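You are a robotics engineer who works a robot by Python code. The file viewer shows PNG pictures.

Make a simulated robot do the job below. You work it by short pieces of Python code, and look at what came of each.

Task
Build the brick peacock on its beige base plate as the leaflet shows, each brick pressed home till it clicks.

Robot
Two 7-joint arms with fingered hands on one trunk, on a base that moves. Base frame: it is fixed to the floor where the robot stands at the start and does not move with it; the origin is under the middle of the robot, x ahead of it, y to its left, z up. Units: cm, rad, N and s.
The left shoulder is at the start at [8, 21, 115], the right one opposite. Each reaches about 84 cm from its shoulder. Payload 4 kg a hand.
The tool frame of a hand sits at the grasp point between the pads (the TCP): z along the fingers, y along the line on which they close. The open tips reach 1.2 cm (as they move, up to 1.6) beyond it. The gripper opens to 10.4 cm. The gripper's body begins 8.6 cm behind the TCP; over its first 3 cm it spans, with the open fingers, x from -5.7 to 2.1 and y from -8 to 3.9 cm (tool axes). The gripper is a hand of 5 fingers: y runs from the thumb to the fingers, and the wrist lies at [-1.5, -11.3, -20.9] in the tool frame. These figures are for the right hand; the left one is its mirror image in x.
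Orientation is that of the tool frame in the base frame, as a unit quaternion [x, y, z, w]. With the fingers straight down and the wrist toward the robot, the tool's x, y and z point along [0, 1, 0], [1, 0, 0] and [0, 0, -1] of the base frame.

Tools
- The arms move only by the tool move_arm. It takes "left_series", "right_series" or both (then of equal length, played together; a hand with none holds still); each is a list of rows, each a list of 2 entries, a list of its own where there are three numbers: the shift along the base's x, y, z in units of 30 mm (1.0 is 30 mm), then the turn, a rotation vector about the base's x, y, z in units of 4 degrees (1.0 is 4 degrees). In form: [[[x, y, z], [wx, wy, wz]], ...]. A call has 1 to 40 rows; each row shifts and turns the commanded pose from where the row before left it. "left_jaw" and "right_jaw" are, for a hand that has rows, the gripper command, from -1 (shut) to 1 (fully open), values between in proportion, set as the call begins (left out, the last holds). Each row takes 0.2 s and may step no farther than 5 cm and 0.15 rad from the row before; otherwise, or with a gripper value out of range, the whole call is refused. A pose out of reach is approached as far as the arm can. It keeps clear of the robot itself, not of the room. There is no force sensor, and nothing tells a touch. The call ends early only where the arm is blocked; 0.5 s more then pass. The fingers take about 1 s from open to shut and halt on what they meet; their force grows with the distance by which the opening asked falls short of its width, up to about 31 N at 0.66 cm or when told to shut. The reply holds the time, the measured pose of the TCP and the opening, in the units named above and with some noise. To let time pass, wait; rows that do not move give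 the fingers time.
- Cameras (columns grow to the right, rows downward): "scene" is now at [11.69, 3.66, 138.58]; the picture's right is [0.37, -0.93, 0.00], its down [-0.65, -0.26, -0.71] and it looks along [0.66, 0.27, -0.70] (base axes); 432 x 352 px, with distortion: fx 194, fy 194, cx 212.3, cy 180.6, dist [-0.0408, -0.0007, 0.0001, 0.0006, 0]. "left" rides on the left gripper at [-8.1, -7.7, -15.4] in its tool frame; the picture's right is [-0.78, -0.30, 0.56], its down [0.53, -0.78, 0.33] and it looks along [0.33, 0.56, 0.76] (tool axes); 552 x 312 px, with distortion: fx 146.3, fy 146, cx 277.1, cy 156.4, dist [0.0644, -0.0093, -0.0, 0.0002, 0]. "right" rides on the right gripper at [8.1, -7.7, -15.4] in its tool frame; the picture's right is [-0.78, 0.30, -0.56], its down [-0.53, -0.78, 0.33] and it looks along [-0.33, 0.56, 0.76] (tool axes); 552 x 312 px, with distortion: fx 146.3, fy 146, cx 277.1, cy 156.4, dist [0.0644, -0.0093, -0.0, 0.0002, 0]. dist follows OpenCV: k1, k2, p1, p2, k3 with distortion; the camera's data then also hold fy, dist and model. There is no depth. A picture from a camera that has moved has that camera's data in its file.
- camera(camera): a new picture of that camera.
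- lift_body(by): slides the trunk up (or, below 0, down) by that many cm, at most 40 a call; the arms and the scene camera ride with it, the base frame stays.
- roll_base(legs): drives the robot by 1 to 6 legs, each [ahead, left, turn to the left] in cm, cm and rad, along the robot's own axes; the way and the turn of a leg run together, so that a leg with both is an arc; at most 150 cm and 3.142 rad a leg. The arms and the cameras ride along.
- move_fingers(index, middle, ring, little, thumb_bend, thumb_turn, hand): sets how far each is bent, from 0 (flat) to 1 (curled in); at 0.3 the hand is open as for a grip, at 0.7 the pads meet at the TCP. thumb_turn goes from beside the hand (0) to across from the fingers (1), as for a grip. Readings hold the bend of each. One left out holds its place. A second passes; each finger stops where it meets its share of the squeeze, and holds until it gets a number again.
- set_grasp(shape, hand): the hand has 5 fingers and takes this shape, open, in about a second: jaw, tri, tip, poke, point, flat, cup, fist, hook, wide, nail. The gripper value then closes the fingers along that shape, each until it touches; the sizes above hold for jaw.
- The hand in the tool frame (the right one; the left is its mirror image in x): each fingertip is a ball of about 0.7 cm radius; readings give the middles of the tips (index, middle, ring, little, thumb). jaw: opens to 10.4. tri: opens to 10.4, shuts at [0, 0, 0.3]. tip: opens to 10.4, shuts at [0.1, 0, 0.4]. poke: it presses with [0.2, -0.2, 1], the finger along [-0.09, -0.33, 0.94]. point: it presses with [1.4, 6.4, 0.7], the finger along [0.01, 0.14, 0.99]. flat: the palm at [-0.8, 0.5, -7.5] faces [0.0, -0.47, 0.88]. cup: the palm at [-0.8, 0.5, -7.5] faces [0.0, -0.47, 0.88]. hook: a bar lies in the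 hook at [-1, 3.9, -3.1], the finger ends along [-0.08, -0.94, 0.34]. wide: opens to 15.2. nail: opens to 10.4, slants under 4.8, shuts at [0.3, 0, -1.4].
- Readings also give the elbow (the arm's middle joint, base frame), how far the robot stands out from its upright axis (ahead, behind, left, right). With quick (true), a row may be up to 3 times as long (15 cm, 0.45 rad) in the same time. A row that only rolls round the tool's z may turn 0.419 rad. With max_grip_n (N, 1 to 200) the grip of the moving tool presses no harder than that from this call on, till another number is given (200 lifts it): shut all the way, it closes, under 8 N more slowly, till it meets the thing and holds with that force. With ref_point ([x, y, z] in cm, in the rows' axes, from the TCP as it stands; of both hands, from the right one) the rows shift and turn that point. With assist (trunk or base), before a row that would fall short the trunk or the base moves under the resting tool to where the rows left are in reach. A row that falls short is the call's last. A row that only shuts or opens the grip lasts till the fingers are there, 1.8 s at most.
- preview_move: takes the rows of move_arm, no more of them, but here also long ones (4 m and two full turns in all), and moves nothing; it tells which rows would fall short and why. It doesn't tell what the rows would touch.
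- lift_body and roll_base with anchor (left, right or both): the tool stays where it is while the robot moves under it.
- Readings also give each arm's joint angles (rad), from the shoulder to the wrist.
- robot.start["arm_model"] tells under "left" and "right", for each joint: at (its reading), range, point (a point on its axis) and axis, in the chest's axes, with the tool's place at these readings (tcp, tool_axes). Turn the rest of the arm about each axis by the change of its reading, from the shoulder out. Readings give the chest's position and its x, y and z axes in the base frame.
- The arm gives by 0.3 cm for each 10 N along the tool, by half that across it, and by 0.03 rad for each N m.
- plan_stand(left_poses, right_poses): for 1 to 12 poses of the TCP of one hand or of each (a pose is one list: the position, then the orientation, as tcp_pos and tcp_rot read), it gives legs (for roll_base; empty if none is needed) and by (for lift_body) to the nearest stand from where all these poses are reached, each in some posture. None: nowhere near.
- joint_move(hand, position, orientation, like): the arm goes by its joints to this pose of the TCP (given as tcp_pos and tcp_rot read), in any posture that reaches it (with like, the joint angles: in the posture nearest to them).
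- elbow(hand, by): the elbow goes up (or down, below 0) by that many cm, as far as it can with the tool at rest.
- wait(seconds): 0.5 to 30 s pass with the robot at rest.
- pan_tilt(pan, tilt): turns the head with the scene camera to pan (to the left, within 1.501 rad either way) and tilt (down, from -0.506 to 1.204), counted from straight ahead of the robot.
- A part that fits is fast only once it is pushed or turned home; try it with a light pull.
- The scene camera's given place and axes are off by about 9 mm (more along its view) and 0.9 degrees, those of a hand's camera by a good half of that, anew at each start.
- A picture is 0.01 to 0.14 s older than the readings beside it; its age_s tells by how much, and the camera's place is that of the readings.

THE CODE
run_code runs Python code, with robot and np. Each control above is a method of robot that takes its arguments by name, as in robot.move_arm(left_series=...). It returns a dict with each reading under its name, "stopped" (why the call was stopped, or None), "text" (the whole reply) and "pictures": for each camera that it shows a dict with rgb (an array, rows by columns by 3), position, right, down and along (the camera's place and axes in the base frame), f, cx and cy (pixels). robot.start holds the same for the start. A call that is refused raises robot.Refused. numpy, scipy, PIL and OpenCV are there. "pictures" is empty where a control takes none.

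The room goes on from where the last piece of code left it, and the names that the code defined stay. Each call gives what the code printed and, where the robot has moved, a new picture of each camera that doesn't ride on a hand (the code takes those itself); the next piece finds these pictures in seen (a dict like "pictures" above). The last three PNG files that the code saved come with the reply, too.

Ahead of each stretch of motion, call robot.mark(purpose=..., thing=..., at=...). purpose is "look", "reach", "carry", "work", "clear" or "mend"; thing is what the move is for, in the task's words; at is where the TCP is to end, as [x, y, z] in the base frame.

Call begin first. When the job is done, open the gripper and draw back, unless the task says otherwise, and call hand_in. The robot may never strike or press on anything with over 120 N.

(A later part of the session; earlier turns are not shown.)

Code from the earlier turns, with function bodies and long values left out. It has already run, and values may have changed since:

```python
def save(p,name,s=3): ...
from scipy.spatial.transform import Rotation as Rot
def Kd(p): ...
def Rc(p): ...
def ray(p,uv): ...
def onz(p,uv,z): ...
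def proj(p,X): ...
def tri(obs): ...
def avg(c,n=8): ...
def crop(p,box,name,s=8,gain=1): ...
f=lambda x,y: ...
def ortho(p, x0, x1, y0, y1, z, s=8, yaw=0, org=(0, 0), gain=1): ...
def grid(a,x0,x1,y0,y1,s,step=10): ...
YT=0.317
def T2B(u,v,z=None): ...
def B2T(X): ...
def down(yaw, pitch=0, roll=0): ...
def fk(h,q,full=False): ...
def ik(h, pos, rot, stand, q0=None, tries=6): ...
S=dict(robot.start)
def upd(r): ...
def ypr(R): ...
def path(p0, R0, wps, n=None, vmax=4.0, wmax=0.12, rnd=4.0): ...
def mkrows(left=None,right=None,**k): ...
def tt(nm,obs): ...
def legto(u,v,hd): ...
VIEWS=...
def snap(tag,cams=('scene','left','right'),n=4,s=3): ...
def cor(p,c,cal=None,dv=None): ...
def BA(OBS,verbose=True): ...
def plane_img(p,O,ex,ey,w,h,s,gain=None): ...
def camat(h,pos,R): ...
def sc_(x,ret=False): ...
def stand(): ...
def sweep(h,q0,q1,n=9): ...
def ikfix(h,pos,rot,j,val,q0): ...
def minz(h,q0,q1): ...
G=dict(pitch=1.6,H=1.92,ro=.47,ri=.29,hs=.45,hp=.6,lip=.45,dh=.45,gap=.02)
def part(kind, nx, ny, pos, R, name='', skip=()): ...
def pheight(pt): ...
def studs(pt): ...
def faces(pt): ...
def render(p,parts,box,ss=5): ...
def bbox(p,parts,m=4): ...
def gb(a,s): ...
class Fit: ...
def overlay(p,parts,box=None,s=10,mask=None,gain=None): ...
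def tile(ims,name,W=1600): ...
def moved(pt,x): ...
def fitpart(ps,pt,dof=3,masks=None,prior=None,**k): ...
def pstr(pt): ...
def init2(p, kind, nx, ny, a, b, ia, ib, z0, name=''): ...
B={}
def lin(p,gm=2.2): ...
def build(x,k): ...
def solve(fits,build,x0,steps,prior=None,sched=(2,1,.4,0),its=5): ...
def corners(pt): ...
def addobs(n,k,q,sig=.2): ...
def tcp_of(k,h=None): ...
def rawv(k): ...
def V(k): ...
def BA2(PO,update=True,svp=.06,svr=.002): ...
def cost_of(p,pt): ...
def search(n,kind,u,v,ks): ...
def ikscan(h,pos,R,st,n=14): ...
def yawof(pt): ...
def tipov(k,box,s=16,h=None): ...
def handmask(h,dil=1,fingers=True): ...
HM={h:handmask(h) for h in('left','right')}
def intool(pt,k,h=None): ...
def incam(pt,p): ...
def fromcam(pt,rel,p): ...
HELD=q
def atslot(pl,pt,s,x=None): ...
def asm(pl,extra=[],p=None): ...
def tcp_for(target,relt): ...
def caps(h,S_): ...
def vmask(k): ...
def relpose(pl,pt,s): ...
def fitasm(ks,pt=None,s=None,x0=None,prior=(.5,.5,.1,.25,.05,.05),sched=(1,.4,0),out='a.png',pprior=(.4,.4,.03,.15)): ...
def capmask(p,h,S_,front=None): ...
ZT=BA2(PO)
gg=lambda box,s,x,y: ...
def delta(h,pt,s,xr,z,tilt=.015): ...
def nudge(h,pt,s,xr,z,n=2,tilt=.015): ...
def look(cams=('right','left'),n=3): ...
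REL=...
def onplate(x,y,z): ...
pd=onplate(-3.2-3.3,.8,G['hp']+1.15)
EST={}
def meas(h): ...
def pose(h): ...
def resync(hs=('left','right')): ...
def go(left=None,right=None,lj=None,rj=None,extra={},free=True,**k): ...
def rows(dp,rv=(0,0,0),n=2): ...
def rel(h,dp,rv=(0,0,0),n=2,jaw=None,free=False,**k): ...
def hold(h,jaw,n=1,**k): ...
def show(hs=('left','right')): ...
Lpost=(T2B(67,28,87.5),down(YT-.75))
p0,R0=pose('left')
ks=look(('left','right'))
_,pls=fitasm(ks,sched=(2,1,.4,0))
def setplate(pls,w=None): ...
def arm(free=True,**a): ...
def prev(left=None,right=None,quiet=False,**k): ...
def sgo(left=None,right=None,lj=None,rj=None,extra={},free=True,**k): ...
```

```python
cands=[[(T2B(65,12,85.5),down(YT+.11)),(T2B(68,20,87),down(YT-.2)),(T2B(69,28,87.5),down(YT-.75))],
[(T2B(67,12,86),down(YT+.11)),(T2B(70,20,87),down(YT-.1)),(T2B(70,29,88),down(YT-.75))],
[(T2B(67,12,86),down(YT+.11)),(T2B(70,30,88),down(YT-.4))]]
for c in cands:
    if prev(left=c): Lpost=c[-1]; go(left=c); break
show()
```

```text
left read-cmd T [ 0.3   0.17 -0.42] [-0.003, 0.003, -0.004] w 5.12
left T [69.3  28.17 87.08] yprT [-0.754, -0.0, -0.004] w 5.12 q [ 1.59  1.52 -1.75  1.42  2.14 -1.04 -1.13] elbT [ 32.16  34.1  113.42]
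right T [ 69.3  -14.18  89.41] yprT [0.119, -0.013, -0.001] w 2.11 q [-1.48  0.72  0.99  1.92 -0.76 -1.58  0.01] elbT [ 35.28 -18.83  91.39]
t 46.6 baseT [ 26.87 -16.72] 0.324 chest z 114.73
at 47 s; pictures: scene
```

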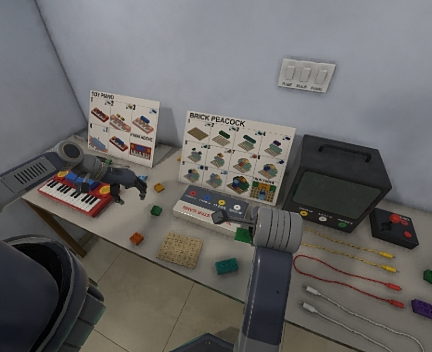

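```python
def camest(h,pR=None): return cor(camat(h,*(pR or pose(h))),h)
def tcp_target(h,pt,REL,s,z):
    cur=fromcam(pt,REL,camest(h)); p,R=pose(h); relt=(R.inv().apply(cur['pos']-p),R.inv()*cur['R'])
    return tcp_for(atslot(B['plate'],pt,s,[0,0,0,z,0,0]),relt)
def measure(h,pt,s,cams=None,x0=None,**k):
    ks=look(cams or (h,'left' if h=='right' else 'right'))
    if x0 is None: x0=relpose(B['plate'],fromcam(pt,REL,V(ks[0])),s)
    xr,pls=fitasm(ks,pt,s,x0,**k); c=incam(atslot(pls[0],pt,s,xr),V(ks[0])); print('in-hand shift',c[0]-REL[0],np.round((c[1]*REL[1].inv()).as_rotvec(),3).tolist())
    return xr,pls,ks
ph,Rh=tcp_target('right',HELD,REL,'g26',.9); print(B2T(ph),ypr(Rh)-[YT,0,0]); Rh=down(ypr(Rh)[0])
robot.mark(purpose='carry',thing='green 2x6 brick',at=list(ph-[0,0,.9]))
sgo(right=[(ph+T2B(0,-2,5),Rh),(ph,Rh)],rnd=3)
xr,pls,ks=measure('right',HELD,'g26')
```

```text
[66.    7.02 81.23] [0.11 0.02 0.01]
   right read-cmd T [ 0.29 -0.   -0.09] [-0.004, 0.005, 0.0] w 2.15
r14 plate T [62.66  6.69 77.7 ] yawT 0.102 tilt 0.000 0.000
l14 plate T [62.63  6.82 77.79] yawT 0.100 tilt 0.000 0.000
rel: x,y,z [0.27 0.08 0.92] yaw,rx,ry [-0.014, 0.003, 0.006] sd [0.013, 0.017, 0.018, 0.003, 0.004, 0.006]
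in-hand shift [-0.1  -0.06  0.09] [0.01, 0.004, 0.024]
at 49 s; pictures: scene, a.png
```

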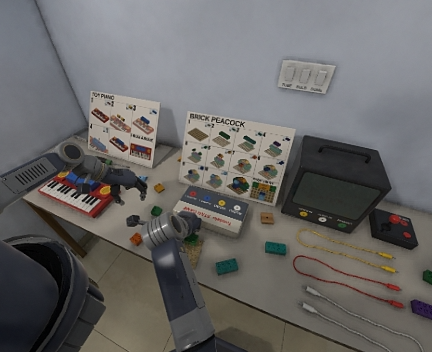

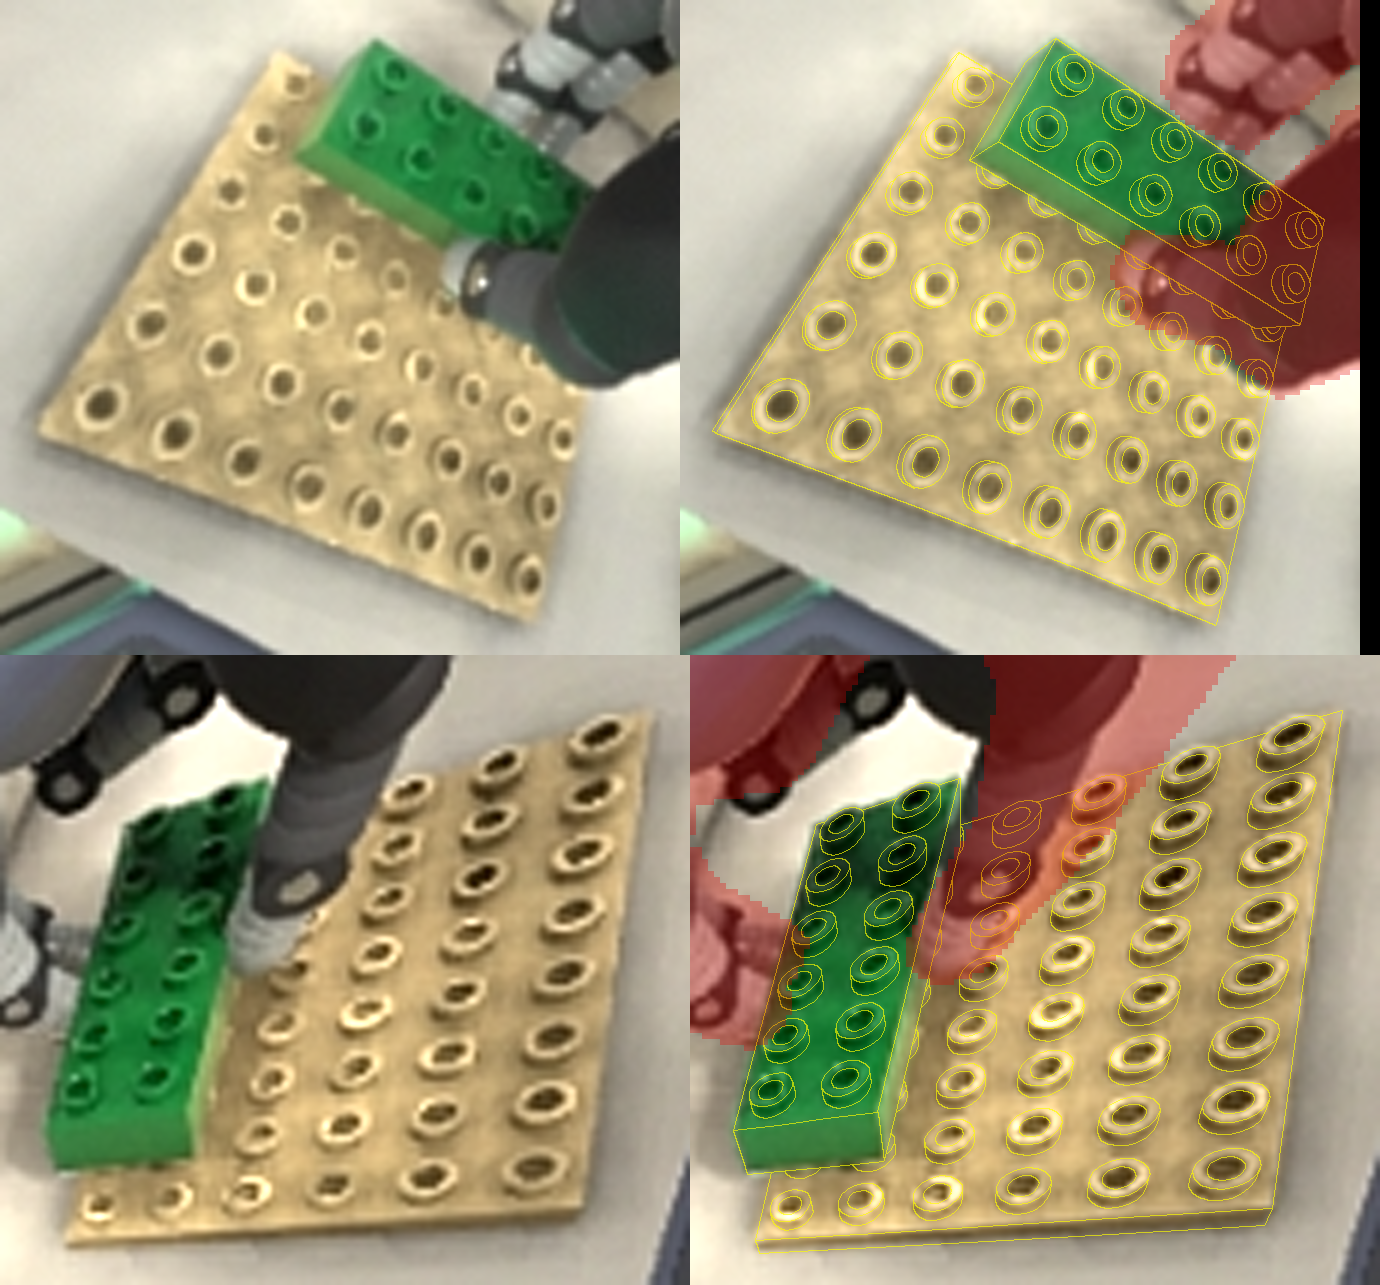

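```python
REL=incam(atslot(pls[0],HELD,'g26',xr),V(ks[0]))
x0=nudge('right',HELD,'g26',xr,.58,n=2)
xr,pls,ks=measure('right',HELD,'g26',out=None)
```

```text
right read-cmd T [ 0.23 -0.15  0.11] [-0.002, 0.003, -0.009] w 2.15
r15 plate T [62.54  6.63 77.74] yawT 0.100 tilt 0.000 0.000
l15 plate T [62.63  6.82 77.8 ] yawT 0.099 tilt 0.000 0.000
rel: x,y,z [-0.04 -0.04  0.61] yaw,rx,ry [-0.009, -0.0, 0.017] sd [0.016, 0.017, 0.02, 0.003, 0.004, 0.007]
in-hand shift [ 0.    0.01 -0.02] [-0.011, -0.002, -0.002]
at 50 s; pictures: scene
```

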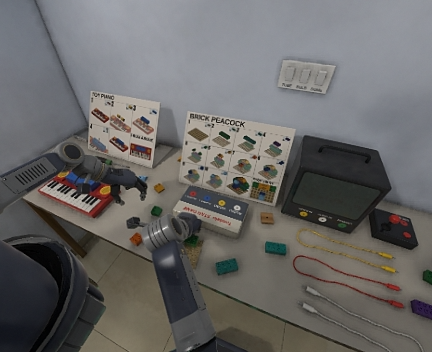

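```python
robot.mark(purpose='work',thing='green 2x6 brick, pressed home',at=list(pose('right')[0]-[0,0,.6]))
x0=nudge('right',HELD,'g26',xr,-.1,n=3,tilt=.03)
xr,pls,ks=measure('right',HELD,'g26'); print(S['right_fingertips'])
```

```text
right read-cmd T [ 0.07 -0.05  0.46] [-0.001, -0.001, -0.007] w 2.16
r16 plate T [62.51  6.66 77.77] yawT 0.106 tilt 0.000 0.000
l16 plate T [62.5   6.89 77.82] yawT 0.105 tilt 0.000 0.000
rel: x,y,z [-0.   -0.01  0.33] yaw,rx,ry [-0.0, 0.004, 0.014] sd [0.015, 0.018, 0.02, 0.003, 0.004, 0.006]
in-hand shift [ 0.04  0.02 -0.08] [-0.008, -0.008, -0.005]
[[0.76, 1.89, 0.44], [-0.89, 1.79, 0.33], [-2.53, -0.38, -6.52], [-3.68, -0.48, -7.04], [-0.04, -2.17, 0.35]]
at 51 s; pictures: scene, a.png
```

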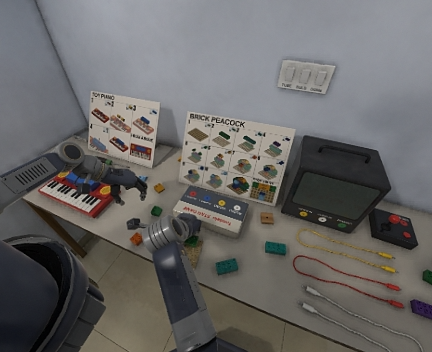

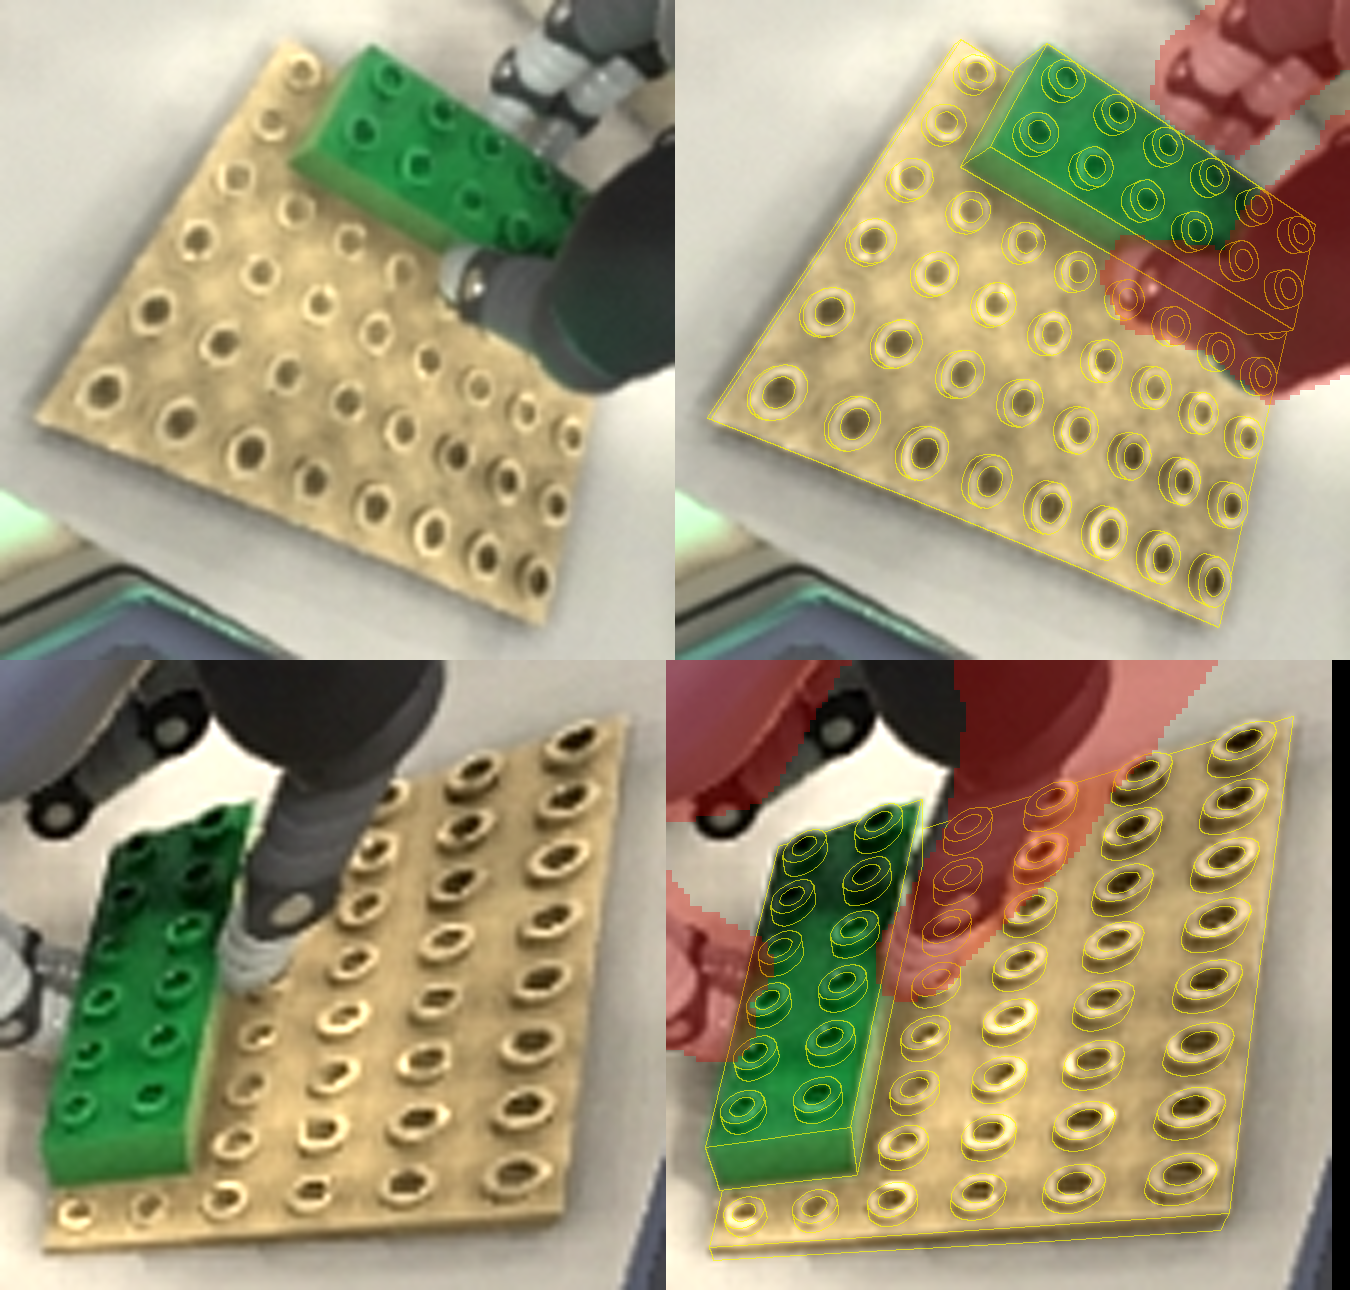

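```python
rel('right',[0,0,-.6],n=3)
xr,pls,ks=measure('right',HELD,'g26',x0=xr); print(S['right_fingertips'])
```

```text
right read-cmd T [ 0.09 -0.06  0.93] [0.001, -0.002, -0.009] w 2.16
r17 plate T [62.47  6.64 77.73] yawT 0.107 tilt 0.000 0.000
l17 plate T [62.5   6.87 77.78] yawT 0.104 tilt 0.000 0.000
rel: x,y,z [ 0.01 -0.02  0.29] yaw,rx,ry [0.0, 0.003, 0.012] sd [0.016, 0.015, 0.017, 0.003, 0.004, 0.007]
in-hand shift [ 0.1   0.04 -0.09] [-0.008, -0.006, -0.009]
[[0.78, 1.82, 0.26], [-0.89, 1.79, 0.33], [-2.53, -0.38, -6.52], [-3.68, -0.48, -7.04], [-0.04, -2.17, 0.35]]
at 52 s; pictures: scene, a.png
```

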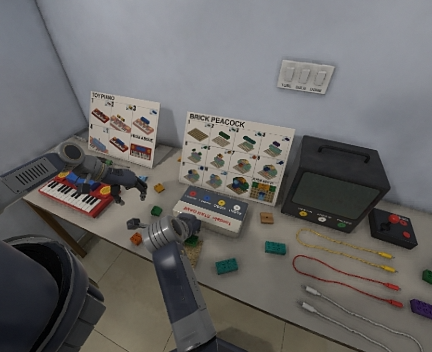

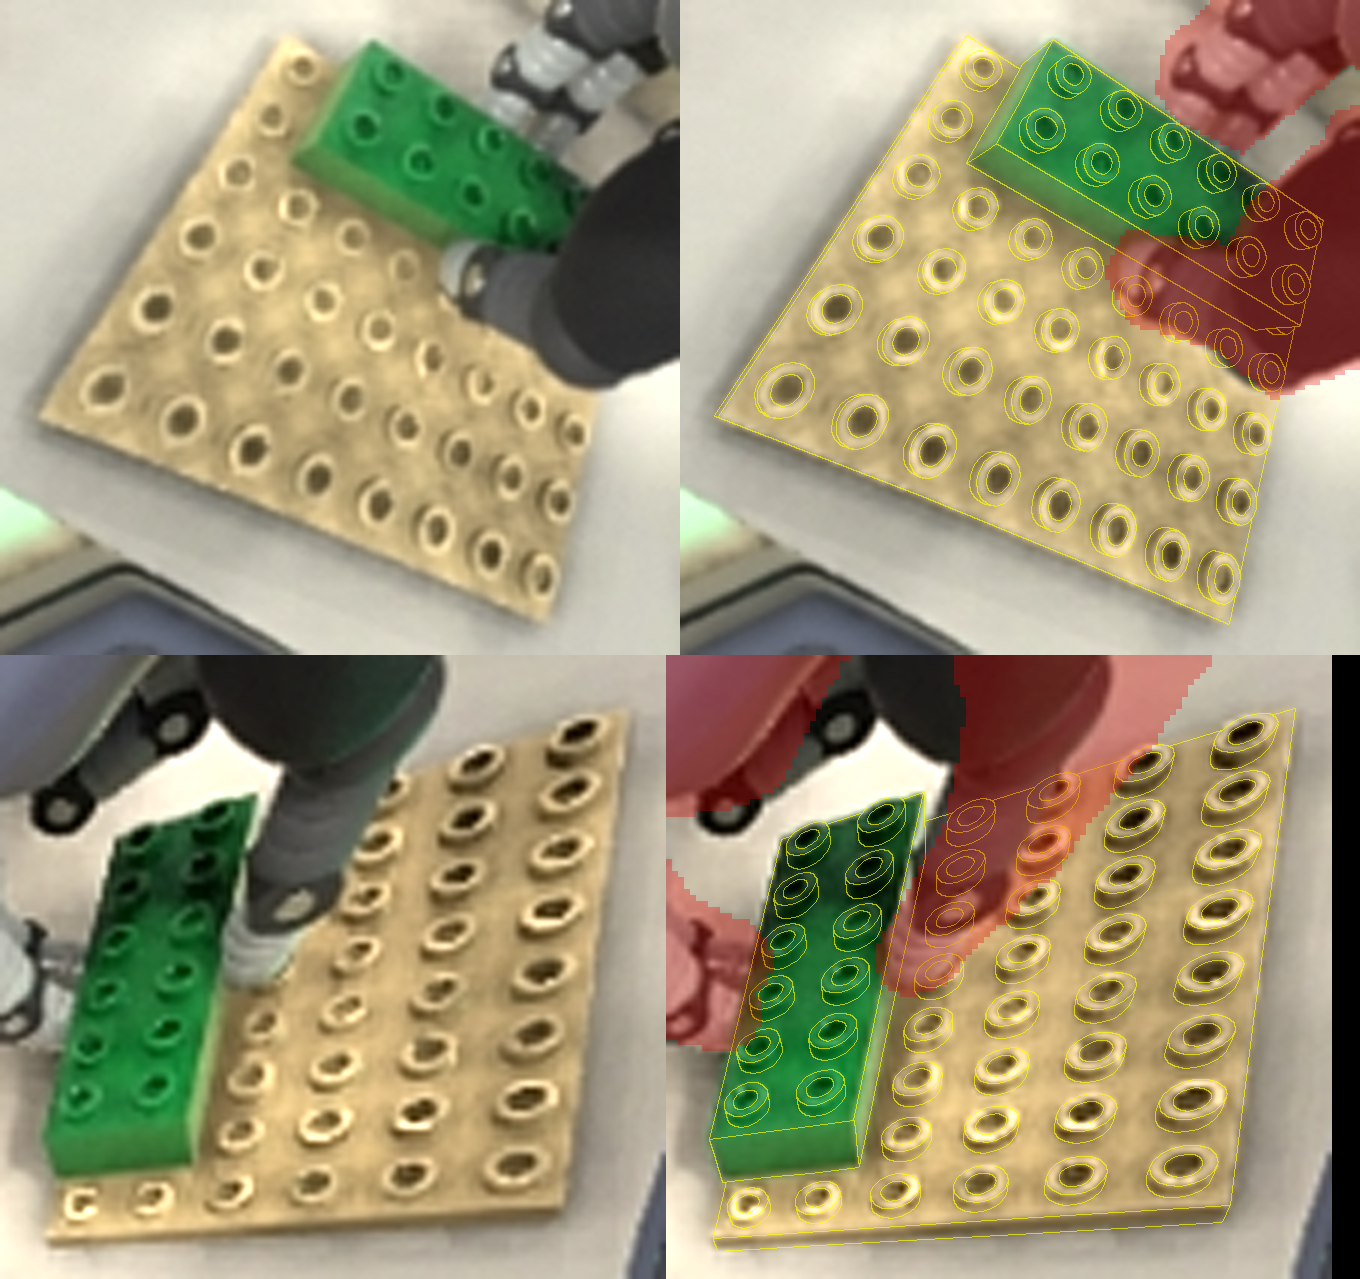

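```python
rel('right',[0,0,-.5],n=3)
xr,pls,ks=measure('right',HELD,'g26',x0=xr); print(S['right_fingertips'])
```

```text
right read-cmd T [ 0.11 -0.11  1.31] [0.002, -0.006, -0.009] w 2.25
r18 plate T [62.5   6.56 77.76] yawT 0.107 tilt 0.000 0.000
l18 plate T [62.52  6.92 77.82] yawT 0.107 tilt 0.000 0.000
rel: x,y,z [ 0.02 -0.03  0.24] yaw,rx,ry [-0.001, 0.0, -0.0] sd [0.015, 0.017, 0.019, 0.003, 0.004, 0.007]
in-hand shift [ 0.17  0.07 -0.15] [-0.003, 0.003, -0.008]
[[0.78, 1.82, 0.26], [-1.03, 1.66, 0.24], [-2.53, -0.38, -6.52], [-3.68, -0.48, -7.04], [-0.06, -2.18, 0.27]]
at 53 s; pictures: scene, a.png
```

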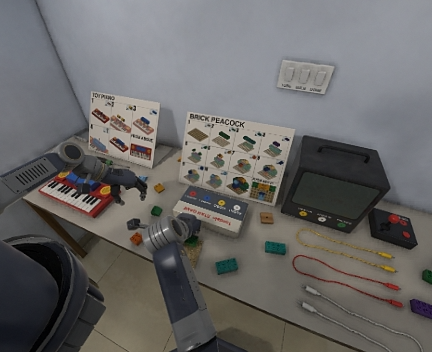

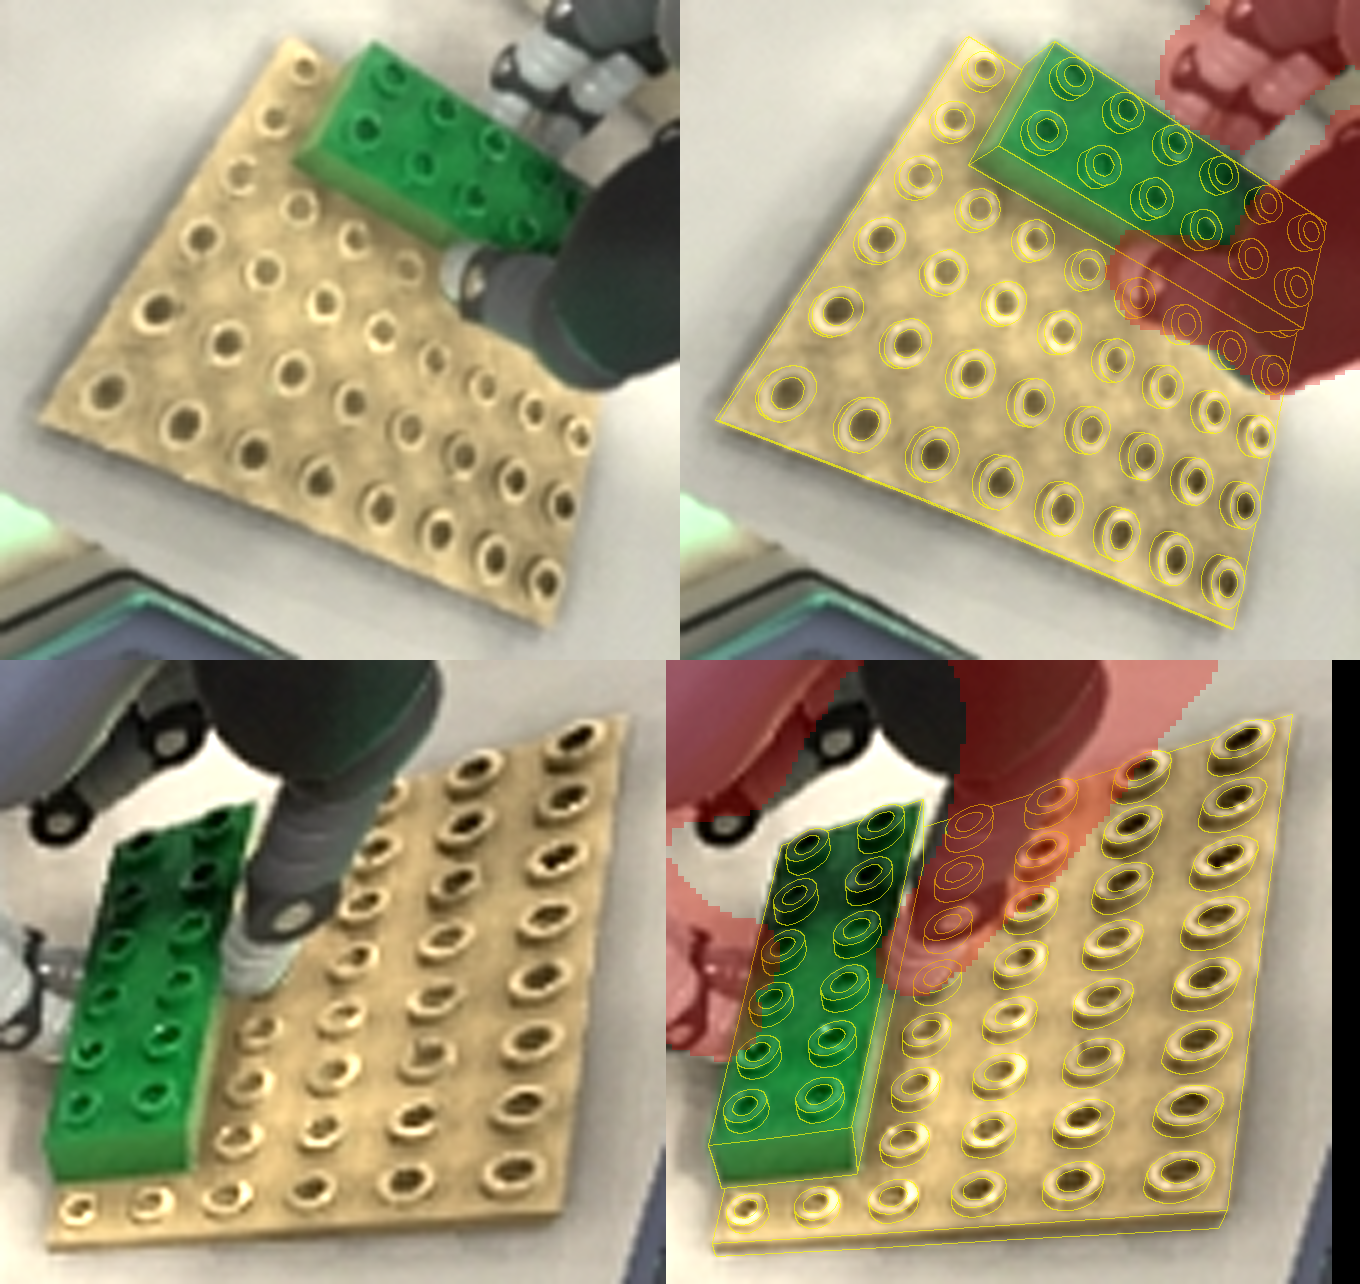

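```python
rel('right',[0,0,-.6],n=3)
xr,pls,ks=measure('right',HELD,'g26',x0=xr); print(S['right_fingertips'])
```

```text
right read-cmd T [ 0.11 -0.01  1.71] [0.01, -0.012, -0.009] w 2.31
r19 plate T [62.5   6.62 77.77] yawT 0.109 tilt 0.000 0.000
l19 plate T [62.53  6.93 77.8 ] yawT 0.108 tilt 0.000 0.000
rel: x,y,z [ 0.01 -0.01  0.25] yaw,rx,ry [0.0, 0.003, 0.001] sd [0.016, 0.019, 0.02, 0.003, 0.004, 0.007]
in-hand shift [ 0.24  0.07 -0.31] [-0.008, -0.001, -0.014]
[[0.79, 1.73, 0.29], [-1.04, 1.65, 0.17], [-2.53, -0.38, -6.52], [-3.68, -0.48, -7.04], [-0.06, -2.18, 0.27]]
at 53 s; pictures: scene, a.png
```

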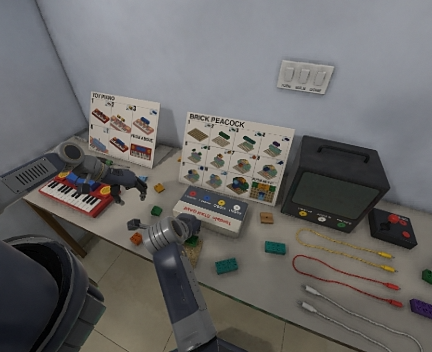

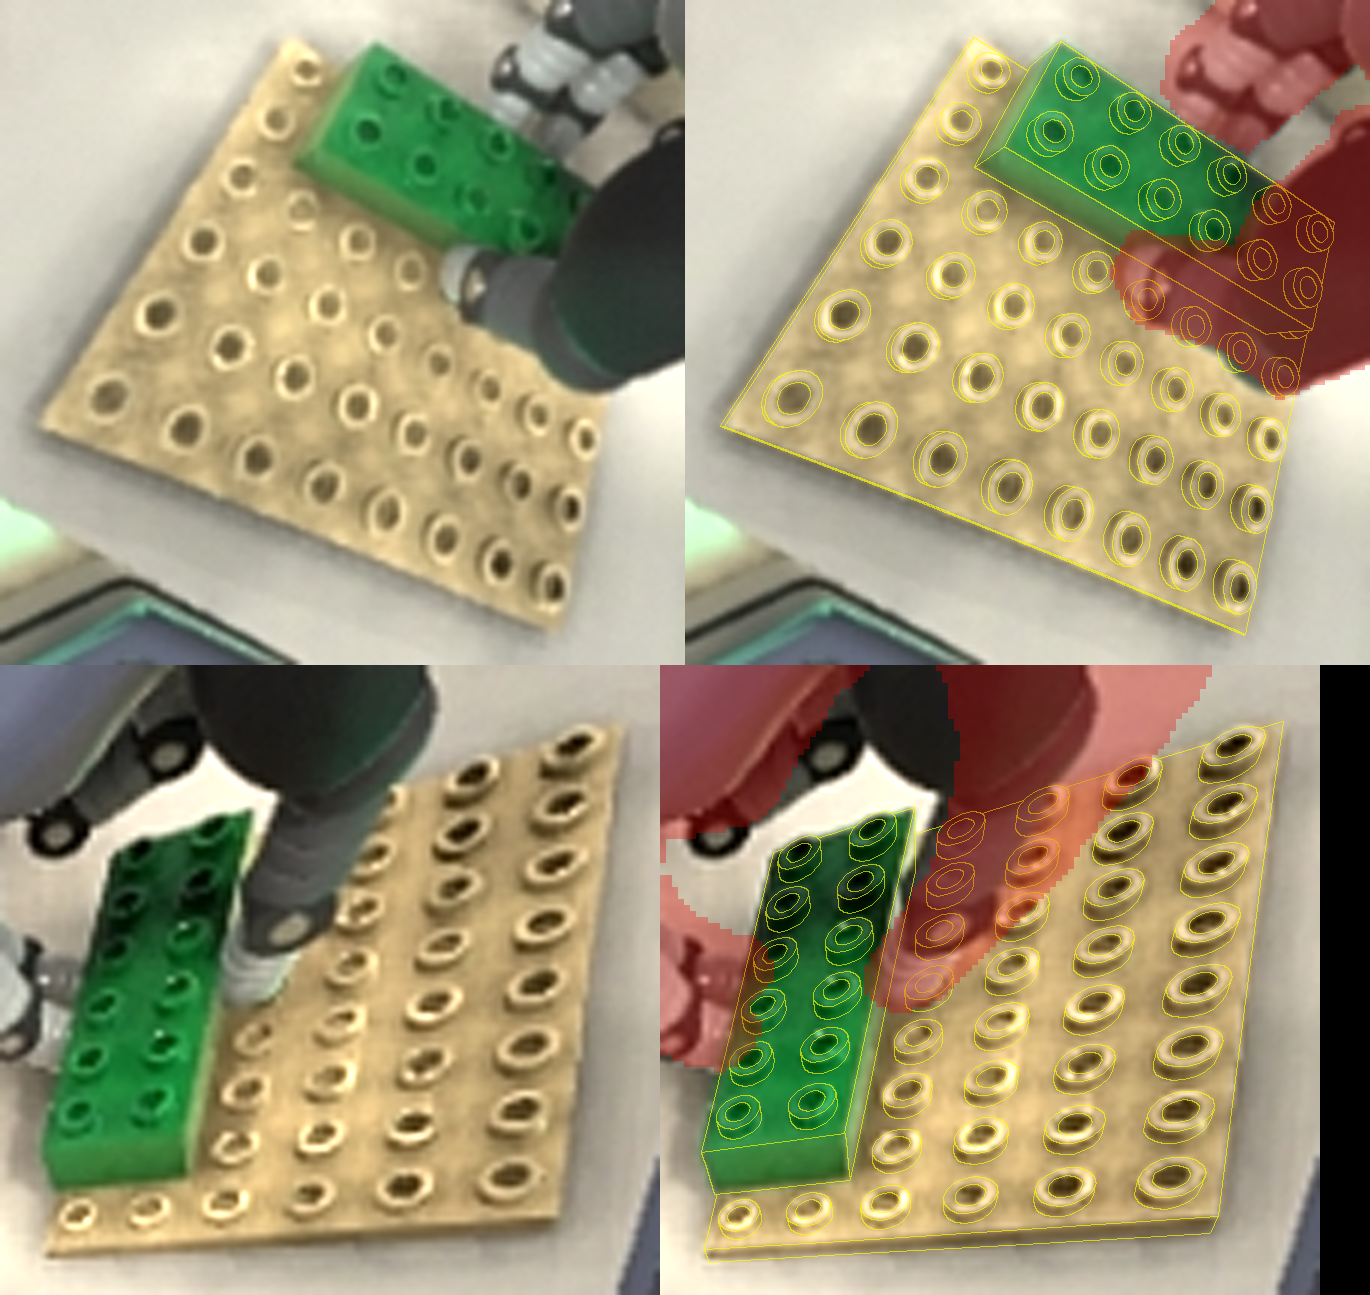

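```python
setplate(pls)
rel('right',[0,0,1.55],n=3)
hold('right',-.12)
c=atslot(B['plate'],HELD,'g26')['pos']; ptop=c+[0,0,G['H']+G['hs']+1.1]
p0,R0=pose('right'); Rp=down(yawof(B['plate']))
go(right=[(np.r_[p0[:2],ptop[2]+.9],Rp)],vmax=1.5)
ks=look(); xr,pls=fitasm(ks,HELD,'g26',xr); show(('right',))
```

```text
right read-cmd T [0.21 0.04 0.28] [-0.001, 0.001, -0.009] w 2.31
   right read-cmd T [ 0.01 -0.03  0.08] [-0.004, 0.005, -0.006] w 4.65
   right read-cmd T [ 0.11 -0.12  0.11] [-0.004, 0.002, -0.009] w 4.61
r20 plate T [62.45  6.56 77.8 ] yawT 0.106 tilt 0.000 0.000
l20 plate T [62.34  6.92 77.73] yawT 0.107 tilt 0.000 0.000
rel: x,y,z [-0.01  0.03  0.31] yaw,rx,ry [0.0, 0.004, 0.0] sd [0.013, 0.017, 0.019, 0.002, 0.004, 0.006]
right T [65.99  6.84 82.99] yprT [0.099, -0.002, -0.004] w 4.61 q [-1.57  0.88  0.83  1.19 -1.03 -1.32  0.69] elbT [ 33.67 -15.55  94.79]
t 57.2 baseT [ 26.87 -16.72] 0.324 chest z 115.12
at 57 s; pictures: scene, a.png
```

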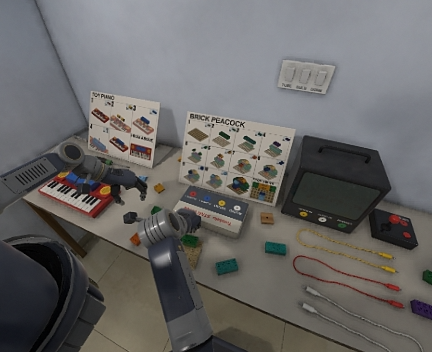

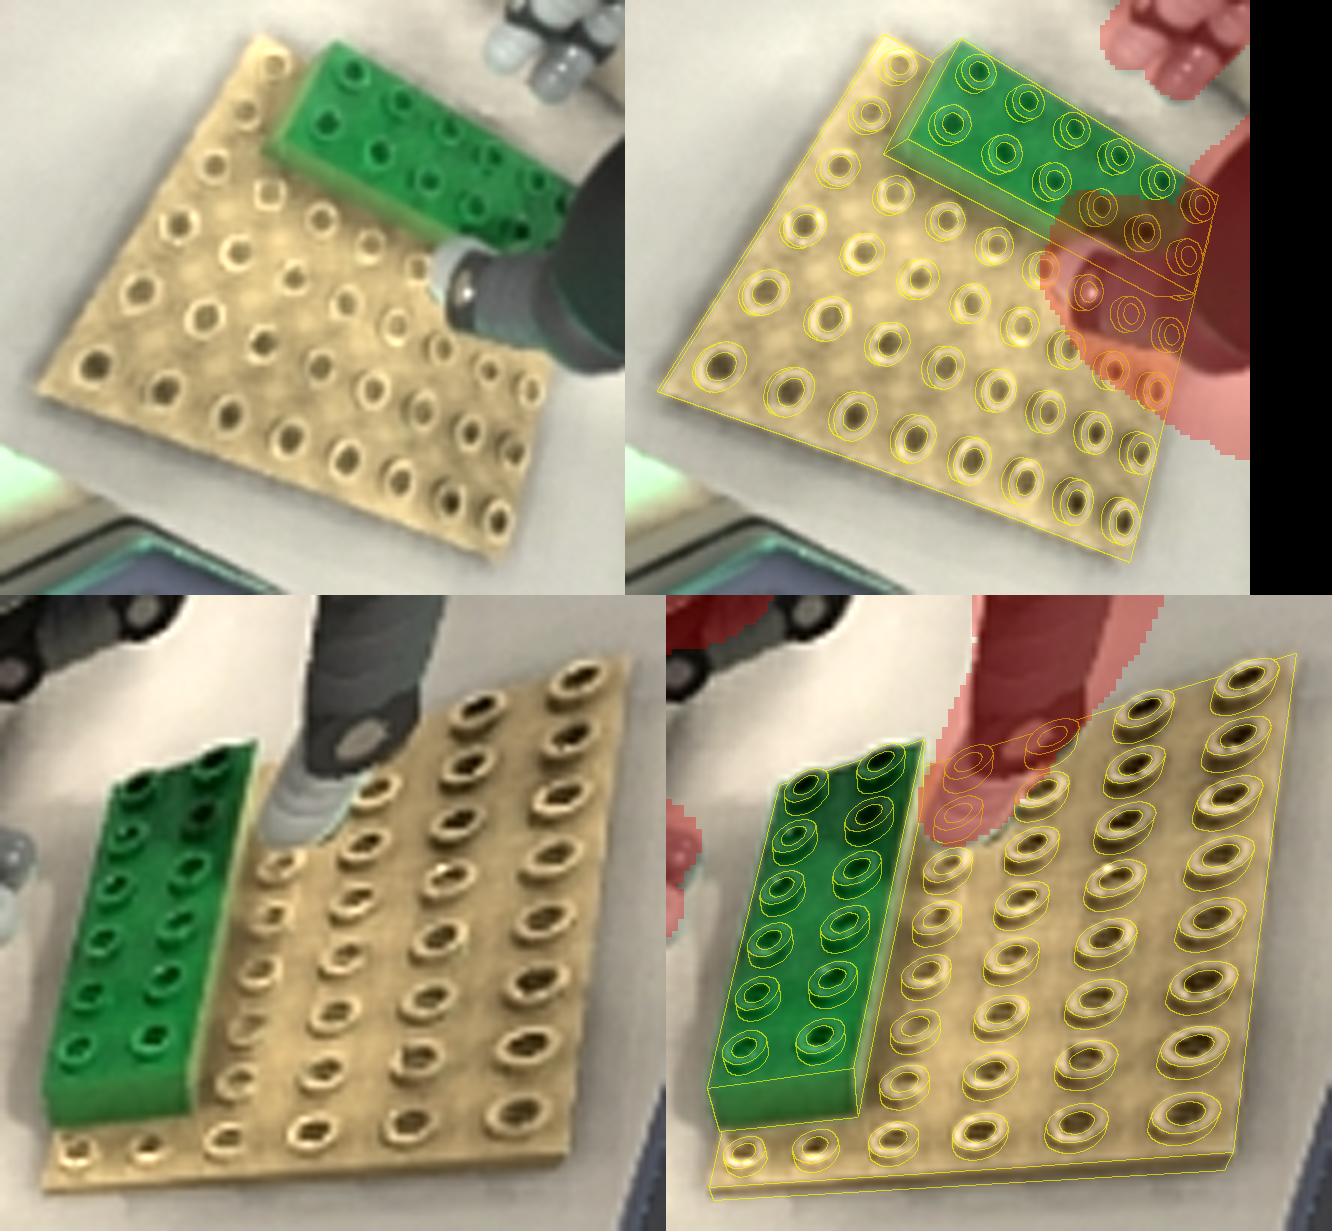

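```python
setplate(pls); c=atslot(pls[0],HELD,'g26')['pos']; p0,R0=pose('right')
tgt=np.r_[c[:2],p0[2]]; d=tgt-tcp_of(ks[0])[0]; d[2]=0; print(B2T(d))
rel('right',d,n=4,jaw=-1); print(S['right_fingertips'])
zc=ZT+G['hp']+.31+G['H']+G['hs']+1.05; print(zc,pose('right')[0][2])
rel('right',[0,0,zc-1.2-pose('right')[0][2]],n=6); print(S['right_fingertips']); show(('right',))
ks=look(); xr,pls=fitasm(ks,HELD,'g26',xr)
```

```text
[-0.36  0.06  0.  ]
   right read-cmd T [-0.04 -0.07  0.08] [-0.001, -0.0, -0.004] w 0.0
[[0.91, 0.03, 0.3], [-0.89, 0.01, 0.23], [-2.5, -0.71, -6.14], [-3.61, -0.79, -6.61], [0.02, 0.19, -0.05]]
82.24049475352909 82.91882254094634
   right read-cmd T [0.18 0.07 0.97] [0.003, -0.009, -0.006] w 0.0
[[1.05, -0.24, 0.23], [-0.98, -0.14, 0.24], [-2.62, -0.48, -6.41], [-3.67, -0.63, -6.91], [-0.01, 0.1, 0.04]]
right T [65.73  7.05 82.01] yprT [0.099, 0.009, 0.001] w 0.0 q [-1.57  0.86  0.82  1.17 -1.03 -1.29  0.73] elbT [ 33.64 -15.97  94.45]
t 61.6 baseT [ 26.86 -16.73] 0.324 chest z 115.19
r21 plate T [62.42  6.66 77.77] yawT 0.108 tilt 0.000 0.000
l21 plate T [62.3   6.99 77.77] yawT 0.105 tilt 0.000 0.000
rel: x,y,z [0.01 0.   0.28] yaw,rx,ry [0.005, 0.004, -0.0] sd [0.02, 0.025, 0.029, 0.004, 0.008, 0.008]
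at 63 s; pictures: scene, a.png
```

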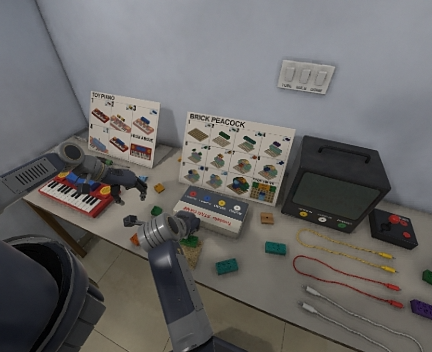

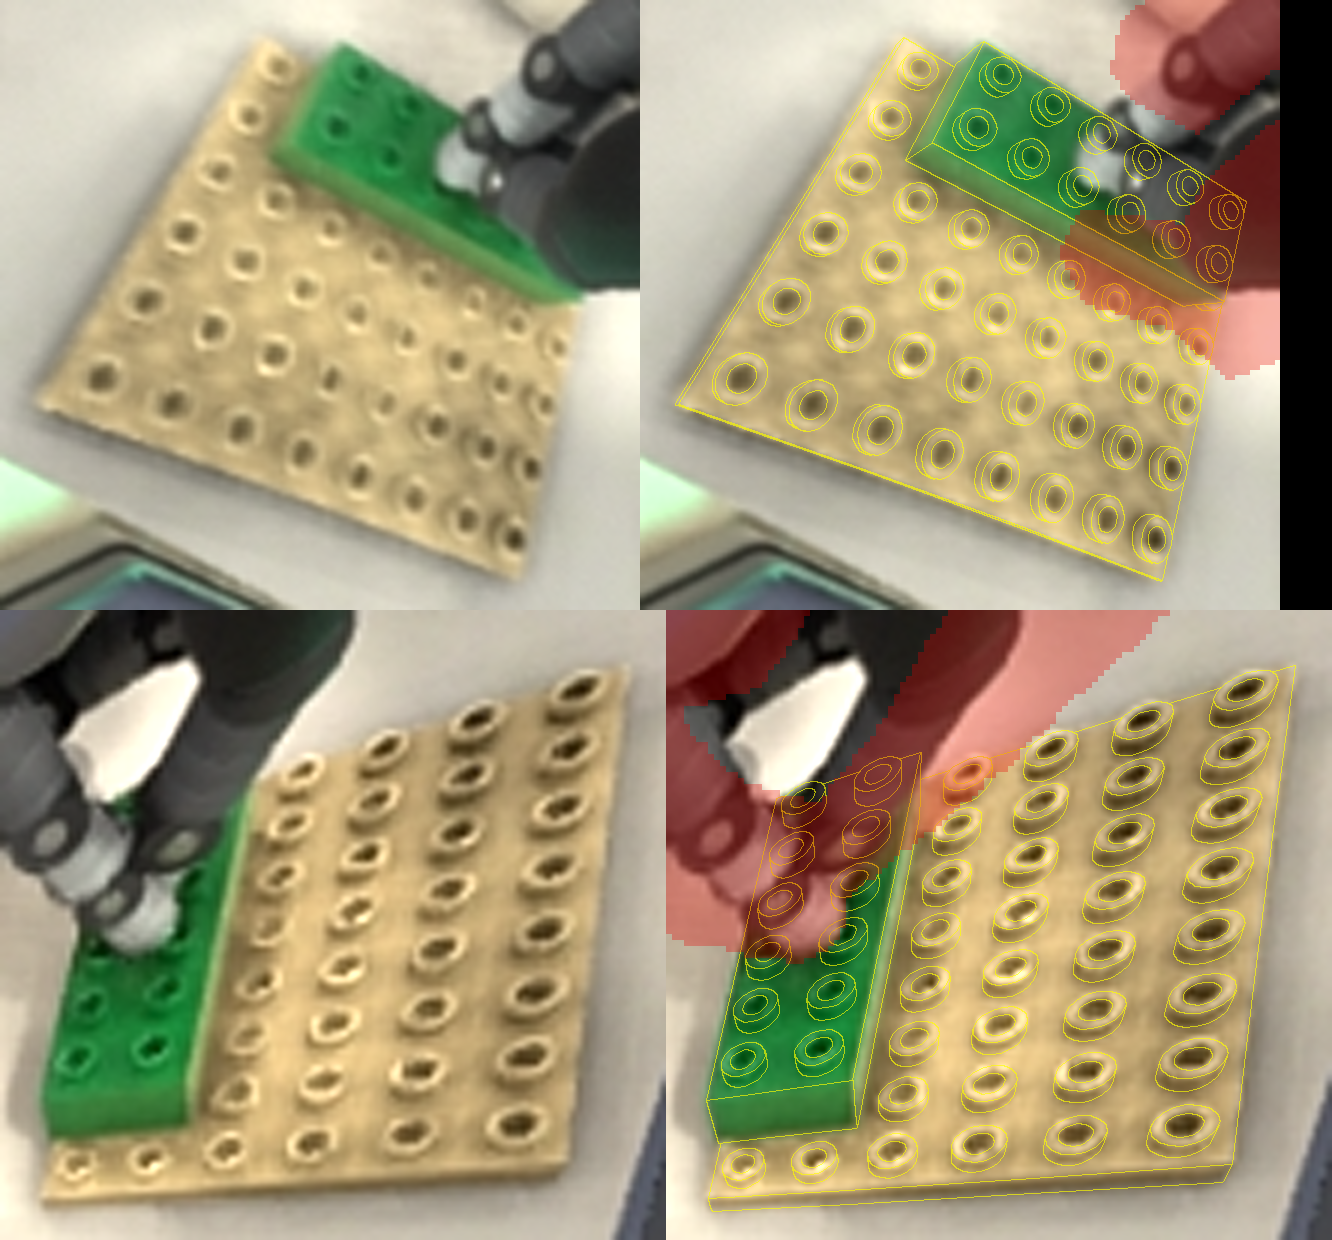

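```python
rel('right',[0,0,-1.2],n=5); print(S['right_fingertips']); show(('right',))
ks=look(); xr,pls=fitasm(ks,HELD,'g26',xr)
```

```text
right read-cmd T [0.28 0.04 1.7 ] [0.011, -0.022, -0.006] w 0.0
[[0.79, -0.27, 0.12], [-1.02, -0.19, 0.11], [-2.46, -0.47, -6.48], [-3.67, -0.6, -6.97], [-0.01, 0.21, -0.03]]
right T [65.84  7.02 81.54] yprT [0.099, 0.022, 0.007] w 0.0 q [-1.57  0.85  0.82  1.17 -1.03 -1.27  0.74] elbT [ 33.72 -16.48  94.29]
t 64.8 baseT [ 26.86 -16.73] 0.324 chest z 115.11
r22 plate T [62.39  6.6  77.69] yawT 0.107 tilt 0.000 0.000
l22 plate T [62.35  7.03 77.85] yawT 0.108 tilt 0.000 0.000
rel: x,y,z [-0.07 -0.    0.08] yaw,rx,ry [-0.008, -0.008, 0.02] sd [0.021, 0.022, 0.027, 0.005, 0.007, 0.008]
at 65 s; pictures: scene, a.png
```

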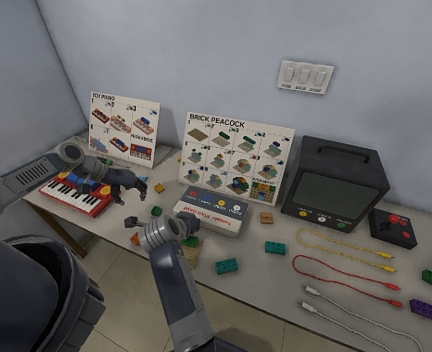

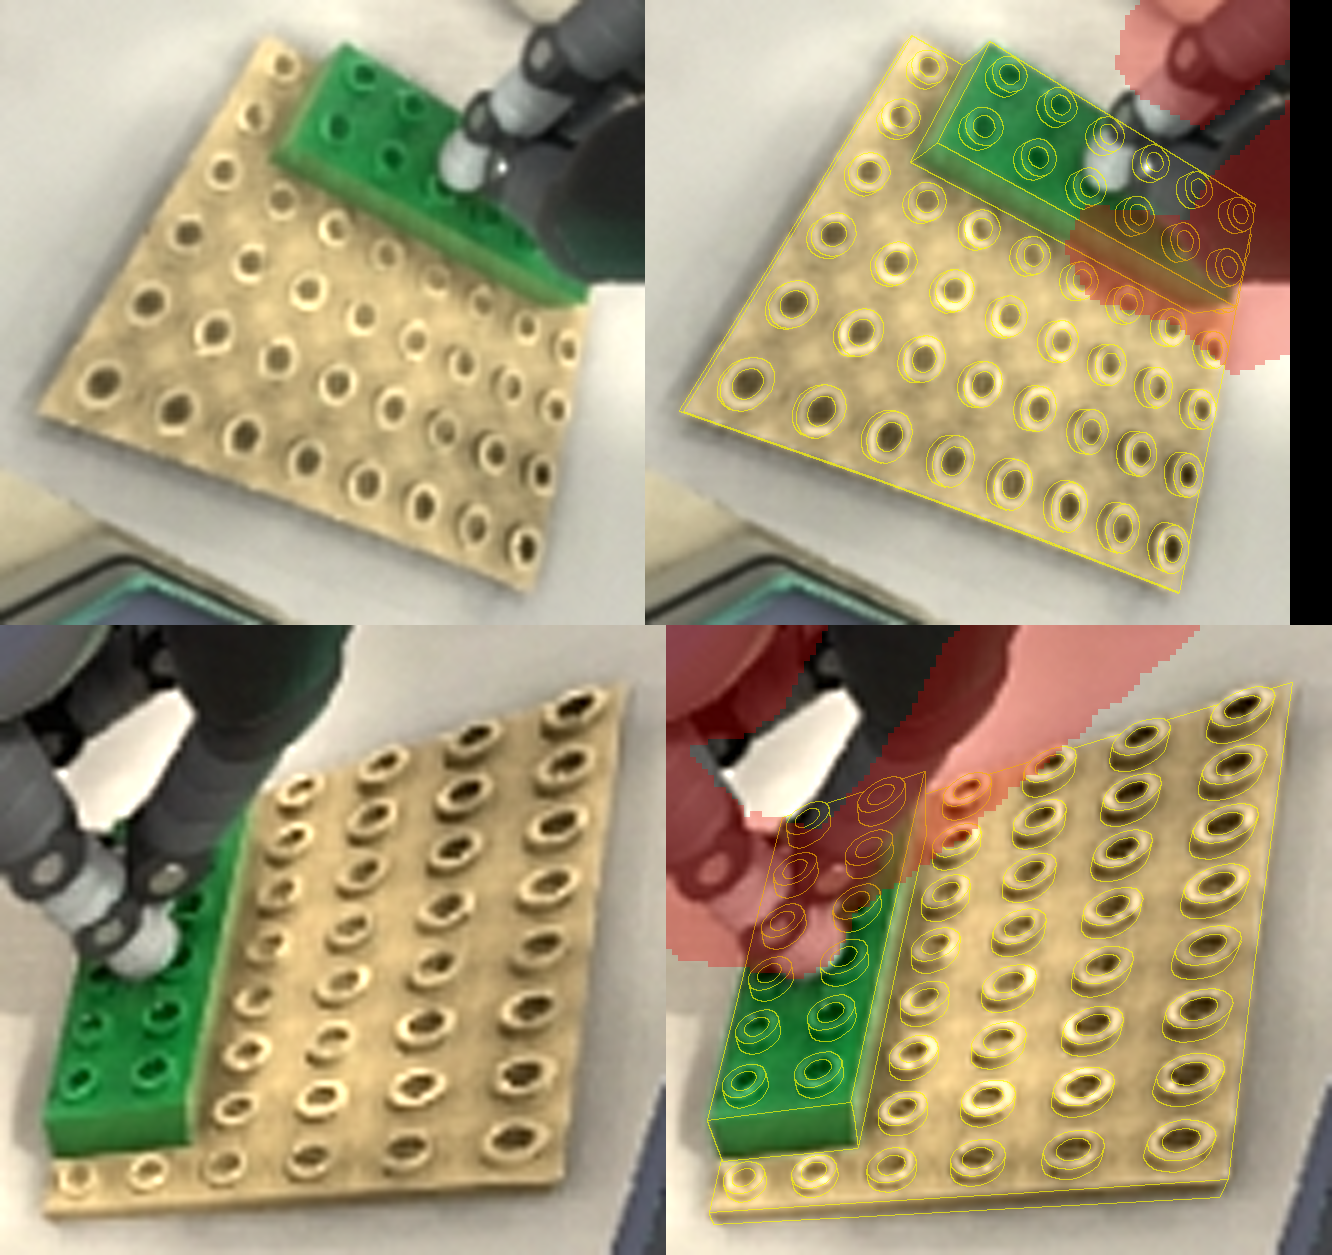

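```python
def vmask(k):
    c,p0=VIEWS[k]; p=V(k); m=np.zeros(p['rgb'].shape[:2],bool)
    for h in('left','right'):
        w=p0['S'][h+'_gripper_width']
        if h!=c: m|=capmask(p,h,p0['S'])
        elif 1.2<w<3.6: m|=HM[h]
        else: m|=handmask(h,2,False)|capmask(p,h,p0['S'])
    return m
xr2,_=fitasm(ks,HELD,'g26',xr*0,out=None)
robot.mark(purpose='clear',thing='green 2x6 brick',at=list(pose('right')[0]+[0,0,5]))
rel('right',[0,0,2.7],n=3)
rel('right',[0,0,1.5],n=2,jaw=0,free=True)
ks=look(); xr,pls=fitasm(ks,HELD,'g26',xr*0)
```

```text
r22 plate T [62.39  6.6  77.69] yawT 0.107 tilt 0.000 0.000
l22 plate T [62.35  7.03 77.85] yawT 0.108 tilt 0.000 0.000
rel: x,y,z [-0.09 -0.04  0.02] yaw,rx,ry [-0.012, -0.008, 0.035] sd [0.019, 0.021, 0.029, 0.005, 0.006, 0.007]
   right read-cmd T [ 0.   -0.04 -0.1 ] [-0.001, 0.002, -0.002] w 0.0
   right read-cmd T [-0.06  0.12 -0.03] [-0.001, 0.002, -0.002] w 4.46
r23 plate T [62.19  6.78 77.88] yawT 0.099 tilt 0.000 0.000
l23 plate T [62.34  6.63 77.85] yawT 0.102 tilt 0.000 0.000
rel: x,y,z [-0.19  0.27 -0.24] yaw,rx,ry [-0.006, 0.002, -0.009] sd [0.02, 0.025, 0.028, 0.003, 0.005, 0.009]
at 67 s; pictures: scene, a.png
```

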